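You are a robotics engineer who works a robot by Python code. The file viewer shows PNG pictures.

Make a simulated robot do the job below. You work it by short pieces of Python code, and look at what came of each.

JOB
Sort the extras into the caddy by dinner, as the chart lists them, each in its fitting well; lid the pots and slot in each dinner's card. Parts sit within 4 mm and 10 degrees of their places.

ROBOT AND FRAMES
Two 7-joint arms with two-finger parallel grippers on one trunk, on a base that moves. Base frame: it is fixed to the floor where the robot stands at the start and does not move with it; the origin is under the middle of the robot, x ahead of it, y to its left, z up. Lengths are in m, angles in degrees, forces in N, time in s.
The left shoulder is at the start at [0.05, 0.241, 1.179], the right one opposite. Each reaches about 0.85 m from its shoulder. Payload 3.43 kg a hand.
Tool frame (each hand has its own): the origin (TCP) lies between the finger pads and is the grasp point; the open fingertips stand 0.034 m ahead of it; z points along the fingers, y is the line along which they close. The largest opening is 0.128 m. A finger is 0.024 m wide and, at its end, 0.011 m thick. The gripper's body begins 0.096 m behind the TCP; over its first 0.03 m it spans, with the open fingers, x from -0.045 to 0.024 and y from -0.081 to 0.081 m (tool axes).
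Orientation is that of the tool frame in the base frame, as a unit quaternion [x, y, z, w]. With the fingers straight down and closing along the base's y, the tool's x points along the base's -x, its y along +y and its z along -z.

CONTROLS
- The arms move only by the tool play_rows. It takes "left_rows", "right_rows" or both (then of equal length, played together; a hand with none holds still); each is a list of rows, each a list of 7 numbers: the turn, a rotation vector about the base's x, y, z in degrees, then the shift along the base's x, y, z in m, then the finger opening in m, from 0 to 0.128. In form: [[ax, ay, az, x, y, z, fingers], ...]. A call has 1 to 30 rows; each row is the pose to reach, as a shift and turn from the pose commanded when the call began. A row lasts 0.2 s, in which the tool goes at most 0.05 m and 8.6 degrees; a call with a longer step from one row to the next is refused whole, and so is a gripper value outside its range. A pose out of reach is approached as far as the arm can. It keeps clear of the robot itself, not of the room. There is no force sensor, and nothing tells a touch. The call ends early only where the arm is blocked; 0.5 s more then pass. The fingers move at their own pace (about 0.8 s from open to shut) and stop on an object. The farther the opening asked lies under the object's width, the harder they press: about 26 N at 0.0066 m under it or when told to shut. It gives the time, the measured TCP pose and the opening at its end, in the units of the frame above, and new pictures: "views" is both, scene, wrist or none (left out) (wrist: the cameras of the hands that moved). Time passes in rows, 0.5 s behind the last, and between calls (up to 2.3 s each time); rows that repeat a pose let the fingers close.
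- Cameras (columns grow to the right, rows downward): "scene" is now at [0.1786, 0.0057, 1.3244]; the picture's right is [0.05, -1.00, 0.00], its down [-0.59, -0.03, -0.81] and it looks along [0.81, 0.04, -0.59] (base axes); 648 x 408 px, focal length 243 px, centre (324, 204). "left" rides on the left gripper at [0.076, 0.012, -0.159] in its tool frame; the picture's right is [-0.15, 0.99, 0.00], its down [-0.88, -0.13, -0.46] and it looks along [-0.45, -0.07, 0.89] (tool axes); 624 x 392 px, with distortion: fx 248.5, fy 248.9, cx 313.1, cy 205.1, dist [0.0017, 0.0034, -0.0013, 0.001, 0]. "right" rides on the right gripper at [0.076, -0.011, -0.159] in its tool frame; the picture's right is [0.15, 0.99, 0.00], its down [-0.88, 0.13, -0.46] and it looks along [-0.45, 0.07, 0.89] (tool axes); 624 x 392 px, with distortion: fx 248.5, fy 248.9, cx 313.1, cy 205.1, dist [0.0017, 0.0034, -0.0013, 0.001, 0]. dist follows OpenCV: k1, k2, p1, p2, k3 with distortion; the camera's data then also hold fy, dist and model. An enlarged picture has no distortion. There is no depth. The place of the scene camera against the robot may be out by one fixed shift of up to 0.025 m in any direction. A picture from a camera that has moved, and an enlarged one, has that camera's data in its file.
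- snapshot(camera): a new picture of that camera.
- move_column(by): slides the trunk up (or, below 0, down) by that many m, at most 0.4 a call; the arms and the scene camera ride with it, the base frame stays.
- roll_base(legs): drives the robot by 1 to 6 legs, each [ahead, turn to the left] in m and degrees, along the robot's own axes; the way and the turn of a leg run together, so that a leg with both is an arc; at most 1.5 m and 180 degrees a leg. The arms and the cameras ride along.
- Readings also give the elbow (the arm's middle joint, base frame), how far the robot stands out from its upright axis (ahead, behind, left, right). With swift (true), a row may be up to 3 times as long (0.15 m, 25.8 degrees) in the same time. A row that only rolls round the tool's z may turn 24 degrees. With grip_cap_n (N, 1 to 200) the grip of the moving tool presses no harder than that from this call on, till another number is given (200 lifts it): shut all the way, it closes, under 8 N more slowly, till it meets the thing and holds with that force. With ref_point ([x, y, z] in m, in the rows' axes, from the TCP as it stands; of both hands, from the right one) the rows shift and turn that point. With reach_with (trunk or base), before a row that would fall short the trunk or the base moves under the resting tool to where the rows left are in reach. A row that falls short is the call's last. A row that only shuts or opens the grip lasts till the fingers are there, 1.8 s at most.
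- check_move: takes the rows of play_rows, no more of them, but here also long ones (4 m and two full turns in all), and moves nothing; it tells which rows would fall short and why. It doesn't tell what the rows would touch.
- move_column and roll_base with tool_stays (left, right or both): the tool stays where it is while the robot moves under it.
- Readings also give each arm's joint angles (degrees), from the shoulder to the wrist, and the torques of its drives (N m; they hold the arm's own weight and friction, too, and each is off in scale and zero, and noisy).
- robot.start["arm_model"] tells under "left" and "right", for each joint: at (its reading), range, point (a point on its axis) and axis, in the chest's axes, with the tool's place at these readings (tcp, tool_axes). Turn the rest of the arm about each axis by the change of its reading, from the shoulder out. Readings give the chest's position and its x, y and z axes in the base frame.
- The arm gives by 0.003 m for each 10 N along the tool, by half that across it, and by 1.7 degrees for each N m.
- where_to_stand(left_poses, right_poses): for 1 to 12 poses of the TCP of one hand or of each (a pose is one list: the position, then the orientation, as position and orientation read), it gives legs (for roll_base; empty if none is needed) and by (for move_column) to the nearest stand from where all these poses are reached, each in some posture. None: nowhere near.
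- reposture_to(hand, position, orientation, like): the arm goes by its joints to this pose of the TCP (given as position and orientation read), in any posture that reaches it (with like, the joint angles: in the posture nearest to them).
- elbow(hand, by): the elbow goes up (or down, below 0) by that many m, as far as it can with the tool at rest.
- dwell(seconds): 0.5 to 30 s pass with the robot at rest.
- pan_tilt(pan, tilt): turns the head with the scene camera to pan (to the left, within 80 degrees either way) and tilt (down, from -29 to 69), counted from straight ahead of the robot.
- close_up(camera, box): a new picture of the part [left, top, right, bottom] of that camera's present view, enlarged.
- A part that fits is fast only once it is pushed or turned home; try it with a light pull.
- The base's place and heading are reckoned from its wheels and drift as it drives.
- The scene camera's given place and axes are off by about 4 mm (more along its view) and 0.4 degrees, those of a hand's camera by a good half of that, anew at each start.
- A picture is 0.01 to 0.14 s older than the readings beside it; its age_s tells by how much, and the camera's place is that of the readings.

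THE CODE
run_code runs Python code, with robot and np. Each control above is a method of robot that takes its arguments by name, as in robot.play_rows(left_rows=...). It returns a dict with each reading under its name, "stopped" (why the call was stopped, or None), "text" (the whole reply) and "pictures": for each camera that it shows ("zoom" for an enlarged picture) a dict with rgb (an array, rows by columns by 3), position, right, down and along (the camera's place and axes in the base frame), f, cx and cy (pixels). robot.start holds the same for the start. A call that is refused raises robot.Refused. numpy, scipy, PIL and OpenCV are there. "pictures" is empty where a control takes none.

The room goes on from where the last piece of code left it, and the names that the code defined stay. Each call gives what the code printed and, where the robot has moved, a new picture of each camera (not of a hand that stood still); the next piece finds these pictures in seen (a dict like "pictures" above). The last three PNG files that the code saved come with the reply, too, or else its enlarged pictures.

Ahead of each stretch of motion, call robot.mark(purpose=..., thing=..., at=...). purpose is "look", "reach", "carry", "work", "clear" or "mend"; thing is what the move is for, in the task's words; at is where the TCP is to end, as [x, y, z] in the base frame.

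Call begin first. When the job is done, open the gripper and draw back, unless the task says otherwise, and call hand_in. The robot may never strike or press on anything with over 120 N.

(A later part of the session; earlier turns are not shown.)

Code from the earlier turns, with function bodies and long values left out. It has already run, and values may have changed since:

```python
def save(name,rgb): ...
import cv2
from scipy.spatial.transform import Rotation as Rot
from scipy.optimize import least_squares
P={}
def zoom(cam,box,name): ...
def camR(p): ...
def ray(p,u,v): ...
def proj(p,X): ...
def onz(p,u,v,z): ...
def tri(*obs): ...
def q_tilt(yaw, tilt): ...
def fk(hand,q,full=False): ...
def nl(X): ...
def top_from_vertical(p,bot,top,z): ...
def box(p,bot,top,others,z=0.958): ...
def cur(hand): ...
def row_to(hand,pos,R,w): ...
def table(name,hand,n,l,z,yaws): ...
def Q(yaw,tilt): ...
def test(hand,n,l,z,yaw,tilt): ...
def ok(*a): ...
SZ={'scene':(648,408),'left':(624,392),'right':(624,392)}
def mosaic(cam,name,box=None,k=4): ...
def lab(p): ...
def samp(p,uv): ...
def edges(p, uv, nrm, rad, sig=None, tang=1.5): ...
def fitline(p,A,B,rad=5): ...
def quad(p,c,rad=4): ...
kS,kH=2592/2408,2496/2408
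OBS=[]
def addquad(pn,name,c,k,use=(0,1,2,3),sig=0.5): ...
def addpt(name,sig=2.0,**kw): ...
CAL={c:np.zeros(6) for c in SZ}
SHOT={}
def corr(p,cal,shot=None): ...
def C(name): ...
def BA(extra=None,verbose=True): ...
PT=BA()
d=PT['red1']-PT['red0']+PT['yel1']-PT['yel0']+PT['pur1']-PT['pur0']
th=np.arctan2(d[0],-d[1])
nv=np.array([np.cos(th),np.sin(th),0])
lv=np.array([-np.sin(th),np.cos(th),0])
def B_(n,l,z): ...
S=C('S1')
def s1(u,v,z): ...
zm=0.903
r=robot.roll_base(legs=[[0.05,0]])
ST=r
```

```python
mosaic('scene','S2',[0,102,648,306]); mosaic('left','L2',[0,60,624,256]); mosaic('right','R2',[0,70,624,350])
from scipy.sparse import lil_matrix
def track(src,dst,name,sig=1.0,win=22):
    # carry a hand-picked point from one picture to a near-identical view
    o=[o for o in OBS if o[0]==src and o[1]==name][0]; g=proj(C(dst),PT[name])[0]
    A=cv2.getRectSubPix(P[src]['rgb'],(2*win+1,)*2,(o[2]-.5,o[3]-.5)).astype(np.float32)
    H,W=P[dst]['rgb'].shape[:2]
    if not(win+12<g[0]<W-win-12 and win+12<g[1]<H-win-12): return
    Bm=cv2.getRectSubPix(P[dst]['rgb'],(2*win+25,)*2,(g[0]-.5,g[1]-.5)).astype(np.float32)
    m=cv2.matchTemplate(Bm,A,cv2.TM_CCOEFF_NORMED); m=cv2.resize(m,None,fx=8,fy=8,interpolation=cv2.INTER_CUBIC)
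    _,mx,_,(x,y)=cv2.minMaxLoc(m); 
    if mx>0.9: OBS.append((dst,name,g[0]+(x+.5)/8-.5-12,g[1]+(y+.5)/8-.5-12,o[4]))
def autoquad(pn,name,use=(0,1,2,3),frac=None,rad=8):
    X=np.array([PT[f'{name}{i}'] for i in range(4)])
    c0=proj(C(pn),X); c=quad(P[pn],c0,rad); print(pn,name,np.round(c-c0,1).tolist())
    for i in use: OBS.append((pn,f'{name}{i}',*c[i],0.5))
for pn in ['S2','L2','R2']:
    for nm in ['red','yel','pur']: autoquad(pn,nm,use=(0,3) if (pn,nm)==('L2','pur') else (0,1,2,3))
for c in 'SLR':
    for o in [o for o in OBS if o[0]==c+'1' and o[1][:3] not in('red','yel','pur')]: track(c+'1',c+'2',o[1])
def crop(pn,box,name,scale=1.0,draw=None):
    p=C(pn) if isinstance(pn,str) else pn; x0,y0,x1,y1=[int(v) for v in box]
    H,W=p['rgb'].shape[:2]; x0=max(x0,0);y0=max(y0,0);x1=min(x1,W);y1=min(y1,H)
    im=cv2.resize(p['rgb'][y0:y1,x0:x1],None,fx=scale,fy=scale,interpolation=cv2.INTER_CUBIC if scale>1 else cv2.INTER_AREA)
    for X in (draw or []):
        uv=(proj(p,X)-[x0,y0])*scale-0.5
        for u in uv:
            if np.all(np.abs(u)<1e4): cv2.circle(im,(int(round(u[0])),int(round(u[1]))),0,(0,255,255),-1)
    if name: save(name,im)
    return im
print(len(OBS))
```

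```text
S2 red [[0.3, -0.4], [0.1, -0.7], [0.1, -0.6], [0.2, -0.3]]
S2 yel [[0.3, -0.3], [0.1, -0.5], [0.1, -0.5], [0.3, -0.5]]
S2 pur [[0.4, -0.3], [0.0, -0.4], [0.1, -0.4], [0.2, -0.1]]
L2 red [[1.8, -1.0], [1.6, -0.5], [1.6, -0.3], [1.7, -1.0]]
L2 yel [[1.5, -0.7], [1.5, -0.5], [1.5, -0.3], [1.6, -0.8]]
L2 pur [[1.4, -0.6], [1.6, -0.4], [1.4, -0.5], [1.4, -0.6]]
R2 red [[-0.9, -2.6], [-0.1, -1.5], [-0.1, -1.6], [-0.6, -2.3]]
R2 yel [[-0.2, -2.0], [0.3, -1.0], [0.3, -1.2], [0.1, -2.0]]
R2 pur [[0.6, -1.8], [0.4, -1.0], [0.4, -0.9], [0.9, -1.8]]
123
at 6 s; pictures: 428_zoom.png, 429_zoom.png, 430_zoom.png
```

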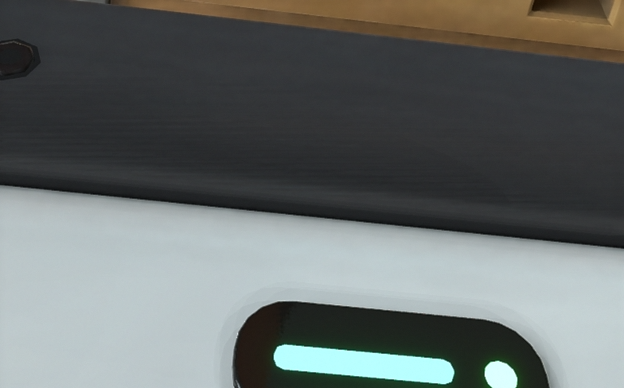

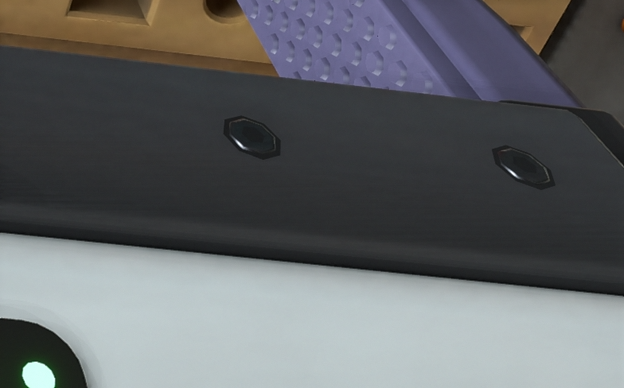

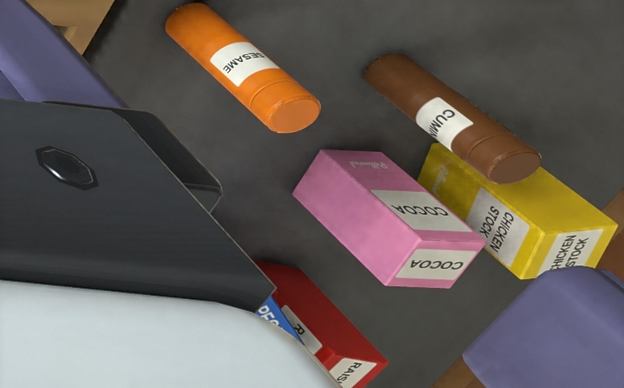

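```python
PT=BA()
EZ=np.array([0,0,1.])
def seg(A,B,step=0.002,trim=0.1):
    L=np.linalg.norm(B-A); 
    s_=np.linspace(trim,1-trim,12)[:,None]; return A+s_*(B-A),np.tile((B-A)/max(L,1e-9),(12,1))
def arc(c,r,a0,a1,n=28,R=np.eye(3)):
    t=np.linspace(a0,a1,n); return c+r*np.c_[np.cos(t),np.sin(t),0*t]@R.T,np.c_[-np.sin(t),np.cos(t),0*t]@R.T
def cyl(c,r,h,cam,top=True,bot=True,R=np.eye(3),r2=None):
    r2=r if r2 is None else r2
    v=R.T@(cam-c); a=np.arctan2(v[1],v[0]); D=np.hypot(v[0],v[1]); ez=R[:,2]; out=[]
    b=np.arccos(np.clip((r+(r2-r)*v[2]/h)/max(D,1e-6),-1,1))
    if b>0.3:
        for sg in(-1,1):
            e=R@np.array([np.cos(a+sg*b),np.sin(a+sg*b),0]); out.append(seg(c+r*e,c+r2*e+h*ez))
        if bot: out.append(arc(c,r,a-b*.9,a+b*.9,14,R))
    if top is True: out.append(arc(c+h*ez,r2,a-np.pi,a+np.pi*.93,28,R))
    elif top=='far': out.append(arc(c+h*ez,r2,a+b*1.05,a+2*np.pi-b*1.05,20,R))
    return out
def boxE(c,R,a,b,h,cam,bot=True):
    hs=np.array([a/2,b/2,h/2]); cc=c+R[:,2]*h/2; v=R.T@(cam-cc); out=[]
    for i in range(3):
        j,k=[m for m in range(3) if m!=i]
        for sj in(-1,1):
            for sk in(-1,1):
                if not bot and k==2 and sk<0: continue
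                if sj*v[j]>hs[j] or sk*v[k]>hs[k]:
                    A=np.zeros(3);A[j]=sj*hs[j];A[k]=sk*hs[k];B=A.copy();A[i]=-hs[i];B[i]=hs[i]
                    out.append(seg(cc+R@A,cc+R@B))
    return out
def Rz(d): return Rot.from_euler('z',d,degrees=True).as_matrix()
def stack(E): return np.vstack([e[0] for e in E]),np.vstack([e[1] for e in E])
def fingermask(p):
    if 'fm' not in p:
        L=lab(p); h=np.degrees(np.arctan2(L[...,2],L[...,1]))%360; c=np.hypot(L[...,1],L[...,2])
        m=((h>283)&(h<312)&(c>9)&(c<42)).astype(np.uint8); m=cv2.morphologyEx(m,cv2.MORPH_OPEN,np.ones((7,7),np.uint8)); m=cv2.morphologyEx(m,cv2.MORPH_CLOSE,np.ones((15,15),np.uint8))
        p['fm']=cv2.dilate(m,np.ones((7,7),np.uint8))
    return p['fm']
def fit(model,x0,pics,sig,rads=(8,4,2.5,2),show=None,gmin=1.2,scale=None,pad=25,usemask=True):
    # model(x,campos)->edges ; sig: prior sigma per parameter
    x0=np.array(x0,float); x=x0.copy(); sig=np.array(sig,float); cs=[]
    for n in pics:
        if isinstance(n,str): fingermask(P[n]); cs.append(C(n))
        else: cs.append(n)
    for rad in rads:
        data=[]
        for p in cs:
            X,T=stack(model(x,p['position'])); uv=proj(p,X); t=proj(p,X+T*1e-4)-uv; t/=np.linalg.norm(t,axis=1)[:,None]+1e-12; n=np.c_[-t[:,1],t[:,0]]
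            H,W=p['rgb'].shape[:2]; ins=(uv[:,0]>8)&(uv[:,0]<W-8)&(uv[:,1]>8)&(uv[:,1]<H-8)
            o,g=edges(p,uv,n,rad*p['f']/1000); w=np.clip((g-gmin)/4,0,1)*ins
            tgt=uv+o[:,None]*n
            if usemask:
                ij=np.clip(tgt,0,[W-1,H-1]).astype(int); w=w*(1-fingermask(p)[ij[:,1],ij[:,0]])
            data.append((p,tgt,n,w))
        xr=x.copy()
        def pts(xx,p):
            X=stack(model(xx,p['position']))[0]; return X
        def res(xx):
            out=[]
            for p,tgt,n,w in data:
                X=pts(xx,p)
                if len(X)!=len(tgt): X=pts(xr,p)
                e=((proj(p,X)-tgt)*n).sum(1)*1000/p['f']; fs=max(0.4,rad/5)
                out.append(w*np.sign(e)*np.sqrt(np.log1p((e/fs)**2)))
            out.append((xx-x0)/sig); return np.concatenate(out)
        r=least_squares(res,x,x_scale=np.minimum(sig,np.where(sig>0.2,1,0.001))); x=r.x
    q=[]
    for p,tgt,n,w in data:
        X=pts(x,p)
        if len(X)==len(tgt): e=((proj(p,X)-tgt)*n).sum(1)*1000/p['f']; q.append(round(float(((np.abs(e)<0.8)&(w>0.2)).mean()),2))
    if show is not None:
        for p in cs:
            X=stack(model(x,p['position']))[0]; uv=proj(p,X); lo=uv.min(0)-pad; hi=uv.max(0)+pad
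            H,W=p['rgb'].shape[:2]
            if hi[0]>30 and hi[1]>30 and lo[0]<W-30 and lo[1]<H-30:
                sc_=scale or 230/max(hi-lo); show.append(crop(p,[*lo,*hi],None,sc_,[X]))
    return x,q
def sheet(ims,name,W=1400):
    rows=[[]];w=0
    for im in ims:
        if w+im.shape[1]>W and rows[-1]: rows.append([]);w=0
        rows[-1].append(im); w+=im.shape[1]+3
    W=max(sum(i.shape[1]+3 for i in r) for r in rows)
    H=sum(max(i.shape[0] for i in r)+3 for r in rows); out=np.zeros((H,W,3),np.uint8); y=0
    for r in rows:
        x=0
        for i in r: out[y:y+i.shape[0],x:x+i.shape[1]]=i; x+=i.shape[1]+3
        y+=max(i.shape[0] for i in r)+3
    save(name,out)
def m_jar(x,cam): return cyl(B_(*x[:3]),x[3],x[4],cam)
def m_bottle(x,cam): return cyl(B_(*x[:3]),x[3],0.052,cam,top=False)+cyl(B_(x[0],x[1],x[2]+x[4]-0.011),x[5],0.011,cam,bot=False)
def m_box(x,cam): return boxE(B_(*x[:3]),Rz(x[6]+np.degrees(th)),x[3],x[4],x[5],cam)
sh=[]; O={}
def tripos(nm): return nl(PT[nm])[:2]
for nm,pt,pics in [('sesame','sesT',['S2','R2']),('cumin','cumT',['S2','R2','L2']),('thyme','thyT',['S1','R2'])]:
    x,q=fit(m_jar,[*tripos(pt),0.903,0.011,0.068],pics,[.01,.01,.005,.003,.005],show=sh); O[nm]=x; print(nm,x,q)
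for nm,pt,pics in [('soy','soyT',['S2','R2','L2']),('lemon','lemT',['S2','L2']),('vinegar','vinT',['S2','L2'])]:
    x,q=fit(m_bottle,[*tripos(pt),0.903,0.016,0.081,0.0095],pics,[.01,.01,.005,.003,.005,.003],show=sh); O[nm]=x; print(nm,x,q)
for nm,pt,pics,r_,h_ in [('sour','sourT',['S2','R2'],.023,.046),('lid1','lid1T',['S2','R2','L2'],.023,.01)]:
    x,q=fit(m_jar,[*tripos(pt),0.903,r_,h_],pics,[.01,.01,.005,.003,.005],show=sh); O[nm]=x; print(nm,x,q)
sheet(sh,'fit.png')
```

```text
L1 rms 0.65 []
L2 rms 0.49 []
R1 rms 0.99 [('sourT', [-0.7, -5.5])]
R2 rms 0.58 []
S1 rms 0.64 []
S2 rms 1.69 [('sourT', [-7.0, -5.9])]
scene [ 4.4 15.7  9.6] [-0.1   0.09  0.15] sd [1.5 1.7 2.1] [0.09 0.11 0.11]
left [ 0.5 -0.1  3.1] [ 0.07  0.08 -0.26] sd [1.7 1.4 2.1] [0.13 0.1  0.13]
right [-0.1  0.2 -3.9] [0.04 0.07 0.17] sd [1.7 1.5 2.1] [0.09 0.09 0.12]
L1 [-0.03  0.19 -0.05] [0.016 0.01  0.018]
L2 [ 0.06 -0.18 -0.01] [-0.017 -0.007 -0.009]
R1 [-0.18 -0.03 -0.07] [-0.008  0.002  0.024]
R2 [0.16 0.02 0.15] [ 0.013  0.001 -0.029]
S1 [0.07 0.03 0.02] [-0.006 -0.002 -0.008]
S2 [-0.07 -0.03 -0.03] [0.006 0.003 0.005]
sd point [1.99 1.57 3.87]
sesame [0.7554 0.2257 0.908  0.0109 0.0633] [0.79, 0.74]
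cumin [0.7705 0.3415 0.908  0.0109 0.0631] [0.53, 0.67, 0.83]
thyme [ 0.6502 -0.5345  0.909   0.0108  0.0634] [0.53, 0.59]
soy [0.6439 0.2458 0.9072 0.0147 0.0776 0.0095] [0.68, 0.73, 0.66]
lemon [0.6293 0.332  0.9072 0.0151 0.0773 0.0095] [0.79, 0.87]
vinegar [0.6751 0.4672 0.8986 0.0148 0.0862 0.0095] [0.67, 0.68]
sour [ 0.642  -0.4783  0.9084  0.022   0.0438] [0.58, 0.56]
lid1 [ 0.7386 -0.2982  0.9054  0.0249  0.0094] [0.7, 0.68, 0.62]
at 6 s; pictures: fit.png
```

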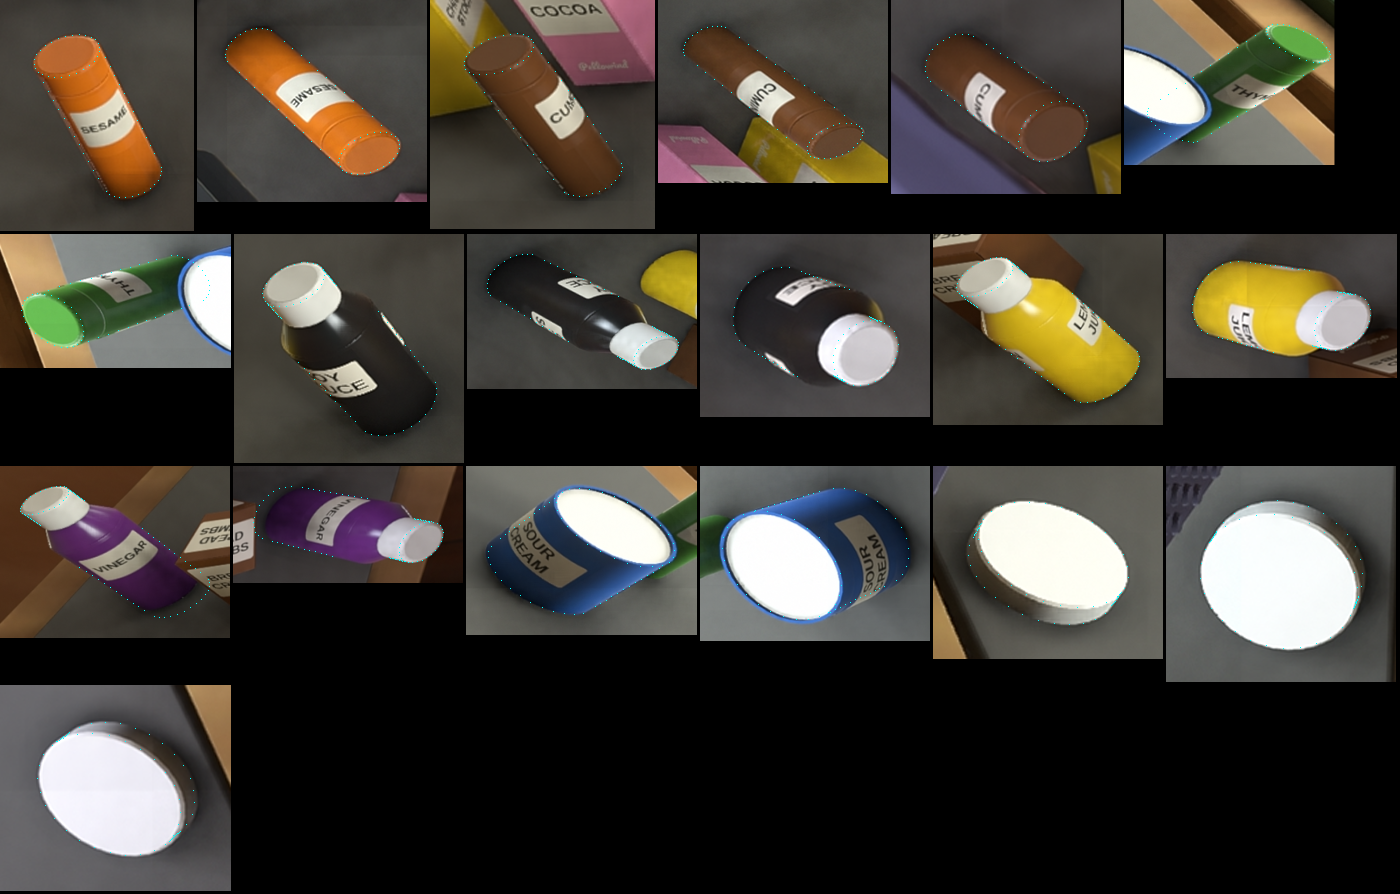

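```python
OBS=[o for o in OBS if o[1]!='sourT']; PT=BA(verbose=False)
S=C('S1'); zm=0.9065; sh=[]
def initbox(cs,h):
    X=np.array([s1(u,v,zm+h) for u,v in cs]); c=X.mean(0); e1=(X[1]-X[0]+X[2]-X[3])/2; e2=(X[3]-X[0]+X[2]-X[1])/2
    print('  init',c,np.linalg.norm(e1).round(4),np.linalg.norm(e2).round(4),np.degrees(np.arctan2(e1[1],e1[0])).round(1),np.degrees(np.arctan2(e2[1],e2[0])).round(1))
    return [c[0],c[1],zm,np.linalg.norm(e1),np.linalg.norm(e2),h,np.degrees(np.arctan2(e1[1],e1[0]))]
for nm,cs,h,pics in [('bread',[(266,830),(294,772),(376,763),(350,818)],.058,['S2','L2']),
   ('stock',[(405,610),(419,576),(485,566),(473,600)],.058,['S2','L2','R2']),
   ('cocoa',[(522,587),(538,555),(601,553),(586,585)],.058,['S2','R2']),
   ('raisin',[(581,503),(602,475),(657,477),(637,505)],.058,['S2','S1']),
   ('pecan',[(667,502),(688,495),(730,525),(707,534)],.062,['S2','S1']),
   ('walnut',[(694,430),(757,406),(769,415),(705,440)],.062,['S2','S1']),
   ('chili',[(1870,960),(1846,849),(1887,853),(1917,953)],.062,['S2','R2','L2'])]:
    x0=initbox(cs,h)
    x,q=fit(m_box,x0,pics,[.01,.01,.0005,.004,.004,.004,10],show=sh); O[nm]=x; print(nm,x,q)
x,q=fit(m_bottle,[*s1(799,481,zm+.078)[:2],0.9072,0.015,0.0775,0.0095],['S2'],[.01,.01,.0002,.0002,.0002,.0002],show=sh); O['hot']=x; print('hot',x,q)
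x,q=fit(m_bottle,[*O['vinegar'][:2],0.9072,0.015,0.0775,0.0095],['S2','L2'],[.01,.01,.0002,.0002,.0002,.0002],show=sh,usemask=False); O['vinegar']=x; print('vin',x,q)
for nm,u,v in [('mustard',1786,568),('mayo',1907,519)]:
    x,q=fit(m_jar,[*s1(u,v,0.952)[:2],0.9075,0.022,0.0445],['S2'],[.01,.01,.0002,.0003,.0005],show=sh); O[nm]=x; print(nm,x,q)
for nm,u,v in [('lid2',1992,750),('lid3',2007,640)]:
    x,q=fit(m_jar,[*s1(u,v,0.915)[:2],0.9055,0.025,0.0094],['S2','L2'],[.01,.01,.002,.0003,.0005],show=sh); O[nm]=x; print(nm,x,q)
sheet(sh,'fit.png')
```

```text
init [0.67   0.3871 0.9645] 0.0351 0.0347 15.7 -79.9
bread [ 0.6706  0.3883  0.9054  0.0341  0.0311  0.0589 10.6301] [0.44, 0.51]
  init [0.8248 0.4164 0.9645] 0.0333 0.0346 17.8 -74.6
stock [ 0.8241  0.4167  0.9079  0.0333  0.0332  0.0573 18.7451] [0.39, 0.71, 0.39]
  init [0.8417 0.3577 0.9645] 0.0317 0.0365 10.2 -87.2
cocoa [0.8412 0.358  0.9071 0.0341 0.0325 0.0577 3.2801] [0.56, 0.56]
  init [0.928  0.3609 0.9645] 0.0335 0.0373 1.7 -93.9
raisin [ 0.9292  0.3632  0.9065  0.0323  0.0334  0.0576 -3.081 ] [0.68, 0.69]
  init [0.8938 0.2956 0.9685] 0.0136 0.0515 -49.9 -132.0
pecan [  0.8874   0.2899   0.9064   0.0153   0.0448   0.0679 -45.6007] [0.57, 0.56]
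  init [1.0087 0.3141 0.9685] 0.0479 0.0187 -43.3 -136.6
walnut [  1.0104   0.3132   0.9066   0.0503   0.0281   0.0589 -43.2222] [0.53, 0.51]
  init [ 0.6072 -0.2978  0.9685] 0.0531 0.0184 -15.9 -88.7
chili [  0.6057  -0.2954   0.9064   0.0487   0.0149   0.0659 -12.116 ] [0.96, 0.71, 0.41]
hot [0.9036 0.2302 0.9072 0.0151 0.0775 0.0097] [0.87]
vin [0.6749 0.4669 0.9073 0.0148 0.0777 0.0095] [0.8, 0.82]
mustard [ 0.8595 -0.3772  0.9075  0.0231  0.0444] [0.97]
mayo [ 0.9121 -0.4791  0.9075  0.0229  0.0444] [0.82]
lid2 [ 0.7398 -0.4561  0.9054  0.0253  0.0088] [0.62, 0.79]
lid3 [ 0.8346 -0.5229  0.9057  0.0252  0.0093] [0.65, 0.35]
at 6 s; pictures: fit.png
```

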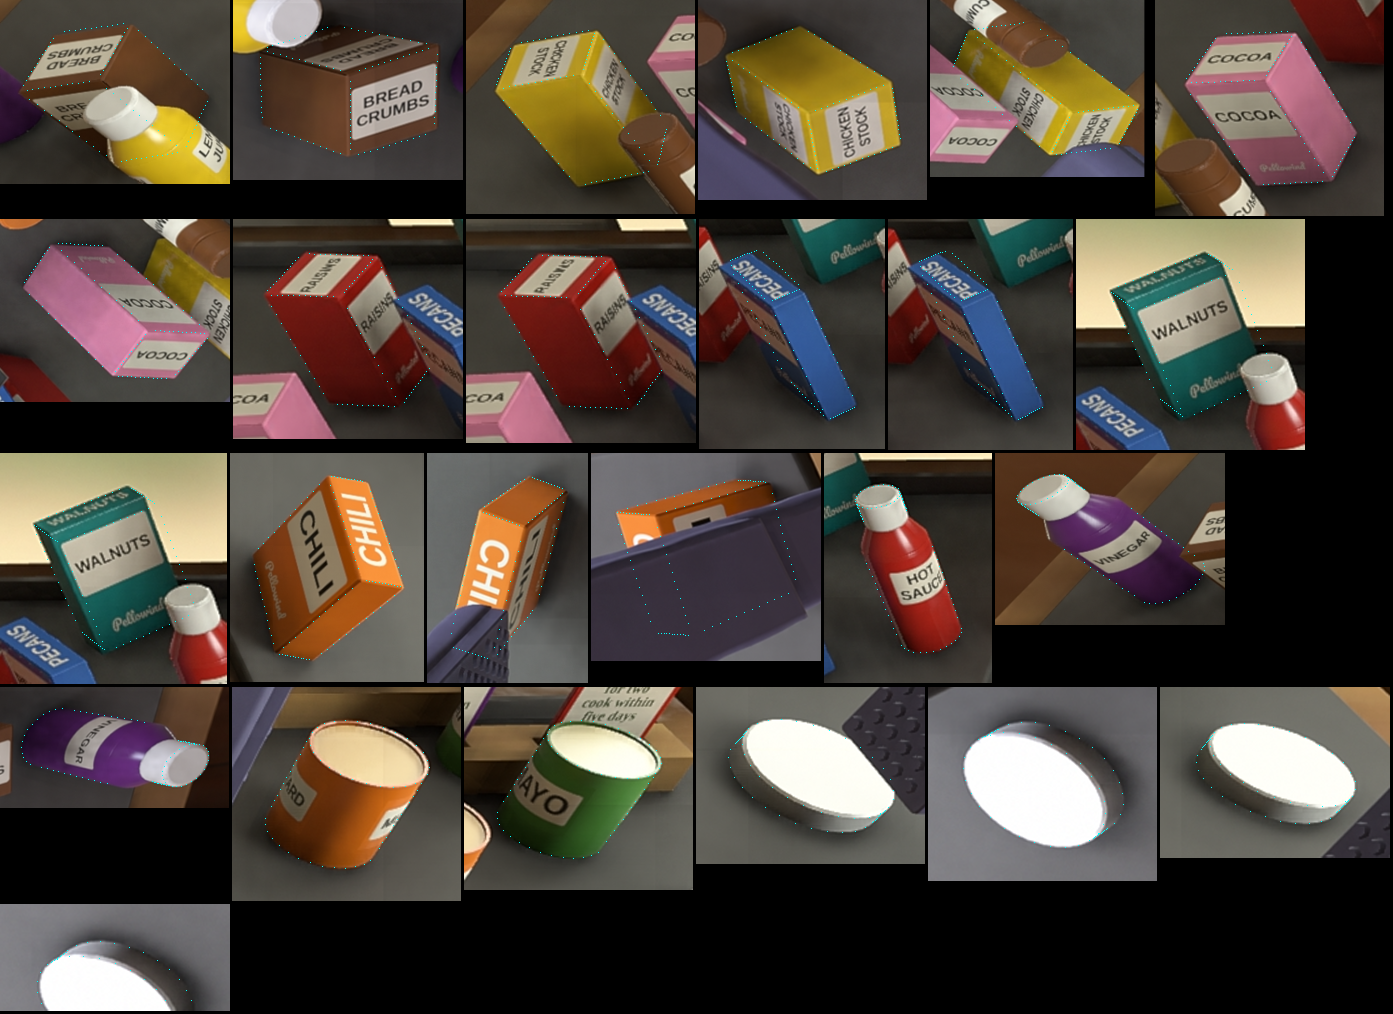

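```python
sh=[]
for nm,pics in [('bread',['S2','L2']),('stock',['S2','L2','R2']),('raisin',['S2','S1'])]:
    x0=O[nm].copy(); x0[2:6]=[0.9068,0.033,0.033,0.058]
    O[nm],q=fit(m_box,x0,pics,[.01,.01,.0002,.0001,.0001,.0002,10],rads=(5,3,2),show=None); print(nm,O[nm],q)
for nm,x0 in [('pecan',[0.8895,0.2915,0.9066,0.0487,0.015,0.066,44.4]),('walnut',[1.0005,0.3115,0.9066,0.0487,0.015,0.066,-43.])]:
    O[nm],q=fit(m_box,x0,['S2','S1'],[.01,.01,.0002,.0001,.0001,.0002,10],rads=(8,5,3,2),show=sh); print(nm,O[nm],q)
def ortho(pn,n0_,n1,l0_,l1,z,res=0.0004):
    p=C(pn); ns=np.arange(n1,n0_,-res)-res/2; ls=np.arange(l1,l0_,-res)-res/2
    N,L=np.meshgrid(ns,ls,indexing='ij'); X=N.reshape(-1,1)*nv+L.reshape(-1,1)*lv+EZ*z
    uv=(proj(p,X)-0.5).astype(np.float32).reshape(*N.shape,2)
    return cv2.remap(p['rgb'],uv[...,0],uv[...,1],cv2.INTER_CUBIC)
zc=PT['yel0'][2]; print(zc)
ims=[ortho(pn,0.55,0.80,-0.24,0.17,zc,0.0005) for pn in ['S2','R2']]
ims=[np.clip(255*(i/255.)**0.75,0,255).astype(np.uint8) for i in ims]
sheet(ims+sh,'fit.png',1700)
```

```text
bread [0.6703 0.3879 0.9064 0.0331 0.0328 0.0574 9.0413] [0.37, 0.46]
stock [ 0.8243  0.417   0.9072  0.0331  0.0332  0.0578 18.4787] [0.49, 0.69, 0.27]
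raisin [ 0.9289  0.3629  0.9067  0.0328  0.0331  0.0576 -2.6936] [0.67, 0.65]
pecan [ 0.8884  0.2911  0.9066  0.0487  0.0152  0.0658 44.6225] [0.53, 0.52]
walnut [  1.0031   0.311    0.9065   0.0488   0.0149   0.0654 -42.0628] [0.84, 0.8]
0.9331159562502619
at 6 s; pictures: fit.png
```

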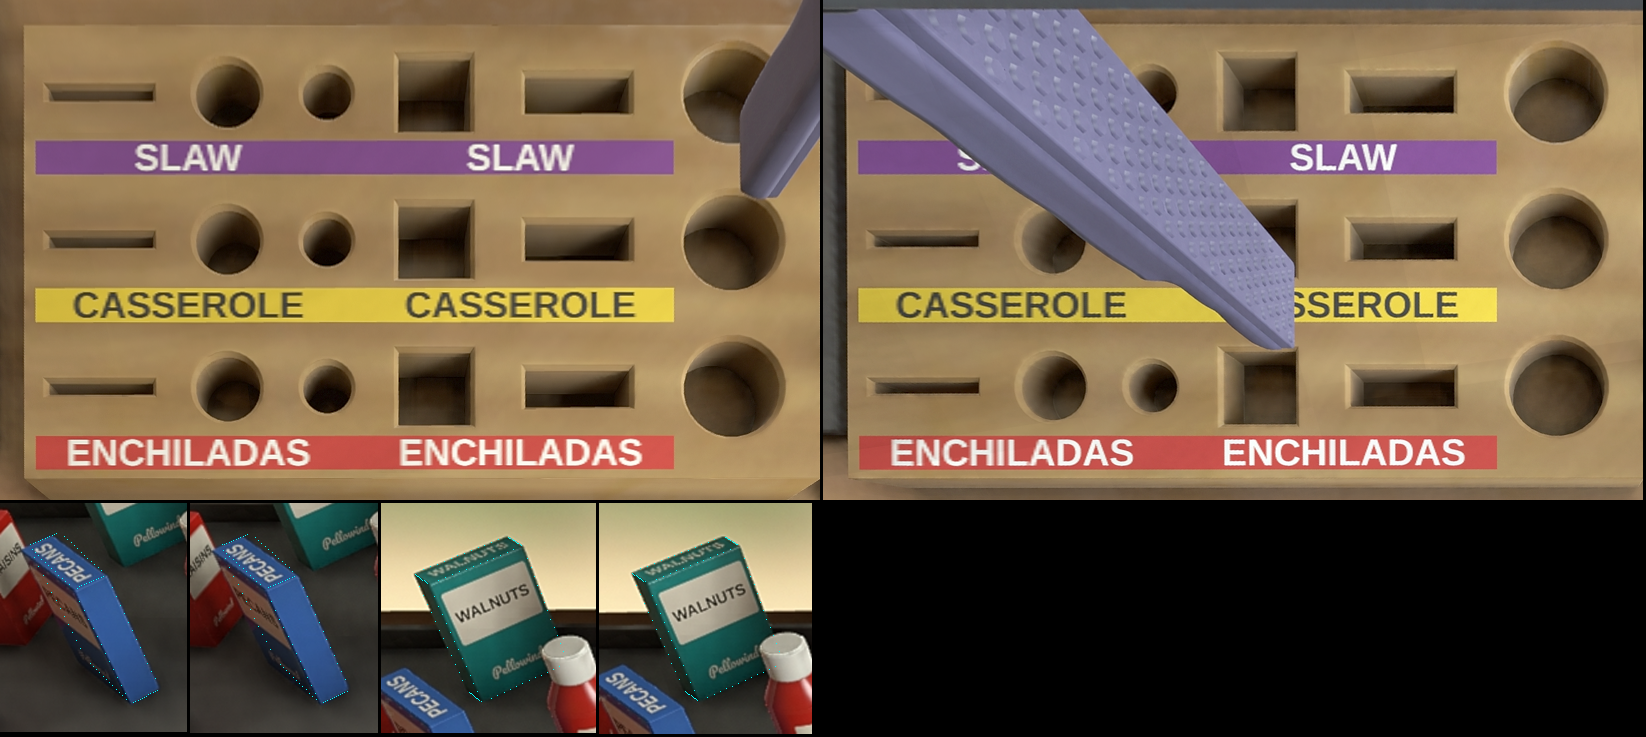

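```python
def pose(st,h): return np.array(st[h+'_position'],float),Rot.from_quat(st[h+'_orientation']).as_matrix()
MOUNT={}
for h,pns in [('left',['L1','L2']),('right',['R1','R2'])]:
    for pn in pns:
        p=P[pn]; t,R=pose(p['state'],h); print(pn,R.T@(p['position']-t),Rot.from_matrix(R.T@camR(p)).as_rotvec(degrees=True))
ims=[]
for h,pn in [('left','L2'),('right','R2')]:
    p=C(pn); t,R=pose(p['state'],h); w=p['state'][h+'_width']
    for sg in(-1,1):
        c=[t+R@np.array(v) for v in [(0.012,sg*w/2,0.0),(0.012,sg*w/2,0.034),(-0.012,sg*w/2,0.034),(-0.012,sg*w/2,0.0),(0.012,sg*(w/2+.011),0.034)]]
        X=np.vstack([np.linspace(c[0],c[1],25),np.linspace(c[1],c[2],25),np.linspace(c[2],c[3],25),np.linspace(c[1],c[4],12)])
        uv=proj(p,X); m=(uv.min(0)+uv.max(0))/2
        im=crop(p,[m[0]-85,m[1]-110,m[0]+85,m[1]+110],None,2.2,[X]); ims.append(np.clip(255*(im/255.)**0.7,0,255).astype(np.uint8))
sheet(ims,'fit.png',1600)
ROWN=np.array([0.607,0.6805,0.754]); COL=dict(slot=0.120,bottle=0.0565,jar=0.0065,sq=-0.047,flat=-0.119,pot=-0.1968)
def m_floor(x,cam):
    E=[]
    for n in ROWN:
        c=B_(n+x[0],COL['pot']+x[1],x[2]); a=np.arctan2(*(c-cam)[[1,0]]); E.append(arc(c,x[3],a-1,a+1,20))
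    return E
for z in [0.903,0.906,0.909]:
    print(fit(m_floor,[0,0,z,0.024],['R2','R1'],[.0002,.0002,.005,.0002],gmin=0.2,rads=(4,3,2)))
```

```text
L1 [ 0.0766  0.0118 -0.1598] [-20.0224 -23.3929  96.4434]
L2 [ 0.0776  0.0115 -0.1602] [-19.983  -23.2928  96.4378]
R1 [ 0.0767 -0.0117 -0.1598] [-22.3253 -19.2244  80.0938]
R2 [ 0.0785 -0.0119 -0.1593] [-22.4485 -19.3364  80.0083]
(array([-0.0003, -0.0003,  0.9102,  0.0239]), [0.77, 0.77])
(array([-0.0003, -0.0003,  0.9102,  0.0239]), [0.77, 0.77])
(array([-0.0003, -0.0003,  0.9102,  0.0239]), [0.77, 0.75])
at 6 s; pictures: fit.png
```

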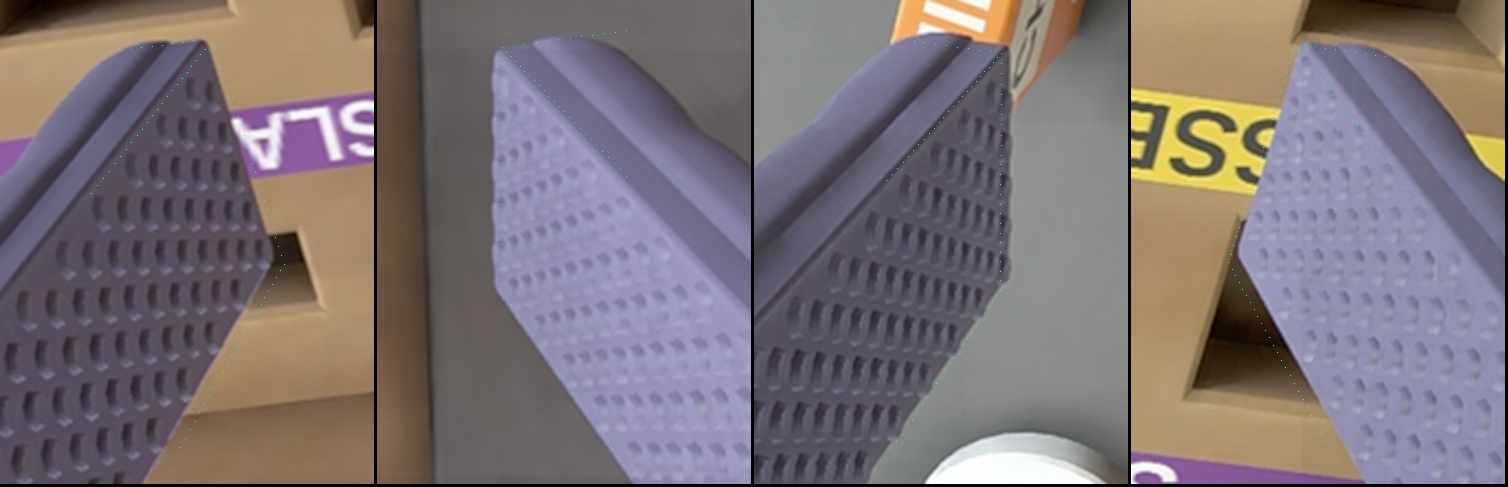

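```python
r=robot.snapshot(camera='right'); print(r.keys(), r['text'], r['pictures']['right']['position'],P['R2']['position'])
for h in ['left','right']:
    p=robot.start['pictures'][h]; t,R=pose(robot.start,h); print(h,R.T@(p['position']-t),Rot.from_matrix(R.T@camR(p)).as_rotvec(degrees=True))
print(ST['pictures'].keys(), ST['pictures']['scene']['position'],P['S2']['position'], seen['right']['position'])
from scipy.interpolate import CubicSpline, PchipInterpolator
TH=np.degrees(th)
def QM(yaw,tilt): return Q(yaw+TH,tilt).as_matrix()
# a hand state is (n,l,z,heading,tilt,opening) in the counter's axes
def st_of(t,R,w,yaw_hint):
    y=R[:,1]; yaw=np.degrees(np.arctan2(y[0],-y[1]))-TH; yaw=yaw_hint+(yaw-yaw_hint+180)%360-180
    hd=Rz(yaw+TH)[:,0]; tilt=np.degrees(np.arctan2(R[:,2]@hd,-R[2,2])); return np.r_[nl(t),yaw,tilt,w]
CMD={h:list(pose(ST,h))+[0.128] for h in('left','right')}
HS={'left':st_of(*CMD['left'],-180),'right':st_of(*CMD['right'],180)}; print(HS)
def blend(wps,rad):
    # polyline through the waypoints with rounded corners; returns dense states
    W=np.array(wps,float); out=[W[0]]; rad=np.broadcast_to(rad,(max(len(W)-2,1),))
    for i in range(1,len(W)-1):
        a_,b_,c_=W[i-1],W[i],W[i+1]; la=np.linalg.norm((b_-a_)[:3])+1e-9; lc=np.linalg.norm((c_-b_)[:3])+1e-9
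        fa=min(rad[i-1]/la,0.5 if i>1 else 0.9); fc=min(rad[i-1]/lc,0.5 if i<len(W)-2 else 0.9)
        A=b_+(a_-b_)*fa; Cc=b_+(c_-b_)*fc
        out+=list(np.linspace(out[-1],A,40)[1:]); s_=np.linspace(0,1,40)[1:,None]; out+=list((1-s_)**2*A+2*s_*(1-s_)*b_+s_**2*Cc)
    out+=list(np.linspace(out[-1],W[-1],40)[1:]); return np.array(out)
def timed(D,v=0.036,wdeg=7.5,v0=0.010,v1=0.005,acc=0.011):
    ds=np.maximum(np.linalg.norm(np.diff(D[:,:3],axis=0),axis=1),np.hypot(np.diff(D[:,3]),np.diff(D[:,4]))*v/wdeg)+1e-9
    s_=np.r_[0,np.cumsum(ds)]; sm=(s_[1:]+s_[:-1])/2
    sp=np.minimum(v,np.minimum(np.sqrt(v0**2+2*acc*sm),np.sqrt(v1**2+2*acc*0.6*(s_[-1]-sm))))
    return np.r_[0,np.cumsum(ds/sp)]
def sample(D,t,N): 
    tt=np.linspace(0,t[-1],N+1)[1:]; return np.array([np.interp(tt,t,D[:,k]) for k in range(D.shape[1])]).T
def path(h,wps,rad=0.04,N=None,**kw):
    D=blend([HS[h]]+list(wps),rad); t=timed(D,**kw); return sample(D,t,N or max(1,int(np.ceil(t[-1]))))
def torows(h,Sx):
    t0_,R0_,_=CMD[h]; rows=[]; prev=np.zeros(3)
    for s_ in Sx:
        rv=Rot.from_matrix(QM(s_[3],s_[4])@R0_.T).as_rotvec(degrees=True); a_=np.linalg.norm(rv)
        if a_>1e-6:
            alt=rv*(1-360/a_)
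            if np.linalg.norm(alt-prev)<np.linalg.norm(rv-prev): rv=alt
        prev=rv; rows.append([float(x) for x in [*rv,*(B_(*s_[:3])-t0_),np.clip(s_[5],0,0.128)]])
    return rows
def check(**paths):
    return robot.check_move(**{h+'_rows':torows(h,Sx) for h,Sx in paths.items()})['text']
LOG=[]
def play(cap=None,**paths):
    global ST
    kw={h+'_rows':torows(h,Sx) for h,Sx in paths.items()}
    if cap: kw['grip_cap_n']=cap
    r=robot.play_rows(**kw); ST=r
    for h,Sx in paths.items():
        s_=Sx[-1]; m=st_of(*pose(r,h),r[h+'_width'],s_[3])
        if r['stopped']: CMD[h]=list(pose(r,h))+[s_[5]]; HS[h]=np.r_[m[:5],s_[5]]
        else: CMD[h]=[B_(*s_[:3]),QM(s_[3],s_[4]),s_[5]]; HS[h]=np.array(s_,float)
        LOG.append((h,s_.copy(),m,r[h+'_joint angles'],r[h+'_joint torques']))
        print(h,'rows',len(Sx),'at',s_.round(4),'err mm',((m-s_)[:3]*1000).round(1),'deg',(m-s_)[3:5].round(1),'w',r[h+'_width'],'\n   q',r[h+'_joint angles'],'tq',r[h+'_joint torques'],'elbow',nl(np.array(r[h+'_elbow'])).round(3),'chest z',r['chest position'][2])
    if r['stopped']: print('STOPPED',r['stopped']); raise RuntimeError('stopped')
    return r
def mark(purpose,thing,s_): robot.mark(purpose=purpose,thing=thing,at=[float(x) for x in B_(*s_[:3])])
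def gs(n,l,zG,yaw,tilt,w,d=0.02):
    # hand state that puts the finger point d beyond the TCP at (n,l,zG)
    t=B_(n,l,zG)-QM(yaw,tilt)[:,2]*d; return np.r_[nl(t),yaw,tilt,w]
def up(s_,dz,w=None,back=0):
    s2=np.array(s_,float); s2[2]+=dz
    if back: s2[:3]-=nl(QM(s2[3],s2[4])[:,2])*back
    if w is not None: s2[5]=w
    return s2
gL=gs(*O['lemon'][:2],0.9065+0.044,-70,0,0.055); gR=gs(*O['chili'][:2],0.9065+0.046,180+O['chili'][6],0,0.045)
hL=up(gL,0.075); hR=up(gR,0.065)
pL=path('left',[up(hL,0.07),hL],0.08); pR=path('right',[up(hR,0.04),hR],0.05,N=len(pL))
print(len(pL)); print(check(left=pL,right=pR)); print(pL.round(3))
```

```text
dict_keys(['stopped', 'text', 'taken', 'pictures']) taken [ 0.5267 -0.1403  1.2879] [ 0.5267 -0.1403  1.2879]
left [ 0.077   0.0107 -0.1602] [-19.9884 -23.3365  96.425 ]
right [ 0.0773 -0.011  -0.1595] [-22.458  -19.1895  79.8511]
dict_keys(['scene']) [0.4209 0.0388 1.3029] [0.4209 0.0388 1.3029] [ 0.5267 -0.1403  1.2879]
{'left': array([   0.6212,    0.0678,    1.2235, -179.8675,    0.    ,    0.128 ]), 'right': array([  0.5834,  -0.1932,   1.1286, 180.1325,   0.    ,   0.128 ])}
19
every row is in reach
[[   0.621    0.076    1.22  -176.605    0.       0.126]
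 [   0.622    0.088    1.215 -171.351    0.       0.122]
 [   0.622    0.105    1.208 -164.295    0.       0.118]
 [   0.623    0.123    1.201 -157.056    0.       0.113]
 [   0.623    0.14     1.194 -149.817    0.       0.108]
 [   0.624    0.157    1.187 -142.578    0.       0.103]
 [   0.624    0.175    1.18  -135.339    0.       0.098]
 [   0.625    0.192    1.173 -128.099    0.       0.094]
 [   0.626    0.21     1.165 -120.86     0.       0.089]
 [   0.626    0.227    1.158 -113.621    0.       0.084]
 [   0.627    0.244    1.151 -106.382    0.       0.079]
 [   0.627    0.262    1.144  -99.143    0.       0.074]
 [   0.628    0.279    1.135  -91.904    0.       0.07 ]
 [   0.628    0.297    1.124  -84.665    0.       0.065]
 [   0.629    0.313    1.108  -77.905    0.       0.06 ]
 [   0.629    0.325    1.087  -72.695    0.       0.057]
 [   0.629    0.331    1.067  -70.466    0.       0.055]
 [   0.629    0.332    1.053  -70.006    0.       0.055]
 [   0.629    0.332    1.046  -70.       0.       0.055]]
at 6 s; pictures: scene
```

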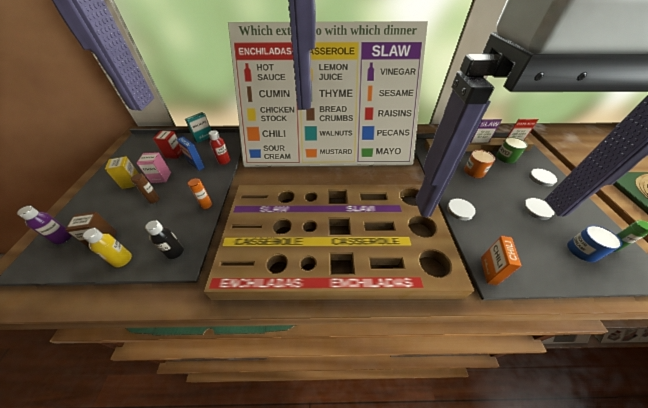

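```python
mark('reach','chili (right hand) and lemon juice (left hand)',hR)
r=play(left=pL,right=pR)
for h in ['left','right']:
    p=robot.snapshot(camera=h)['pictures'][h]; t,R=pose(r,h); print(h,R.T@(p['position']-t),Rot.from_matrix(R.T@camR(p)).as_rotvec(degrees=True))
mosaic('scene','S3',[0,80,648,306]); mosaic('left','L3',[0,0,624,290]); mosaic('right','R3',[0,0,624,290])
save('a.png',cv2.resize(P['S3']['rgb'],None,fx=0.6,fy=0.6,interpolation=cv2.INTER_AREA))
```

```text
left rows 19 at [  0.6293   0.332    1.0455 -70.       0.       0.055 ] err mm [-1.6 -2.   0.2] deg [-0.1 -0.1] w 0.0553 
   q [126.9, 72.9, -112.2, 116.7, -74.6, 97.3, -27.5] tq [7.09, -4.93, 5.62, -1.71, 0.07, -0.05, 0.01] elbow [0.398 0.518 1.241] chest z 1.1804
right rows 19 at [  0.6057  -0.2954   1.0375 167.884    0.       0.045 ] err mm [-0.3 -0.5  1.3] deg [0.1 0.1] w 0.0461 
   q [100.2, 68.4, -81.7, 125.1, -76.3, 102.1, -109.5] tq [9.86, -1.42, 5.6, -1.53, 0.03, 0.09, 0.05] elbow [ 0.438 -0.537  1.205] chest z 1.1804
left [ 0.0765  0.0109 -0.1596] [-20.0077 -23.1931  96.5244]
right [ 0.0763 -0.0125 -0.1597] [-22.3161 -19.1944  79.9875]
at 10 s; pictures: scene, right, left, a.png
```

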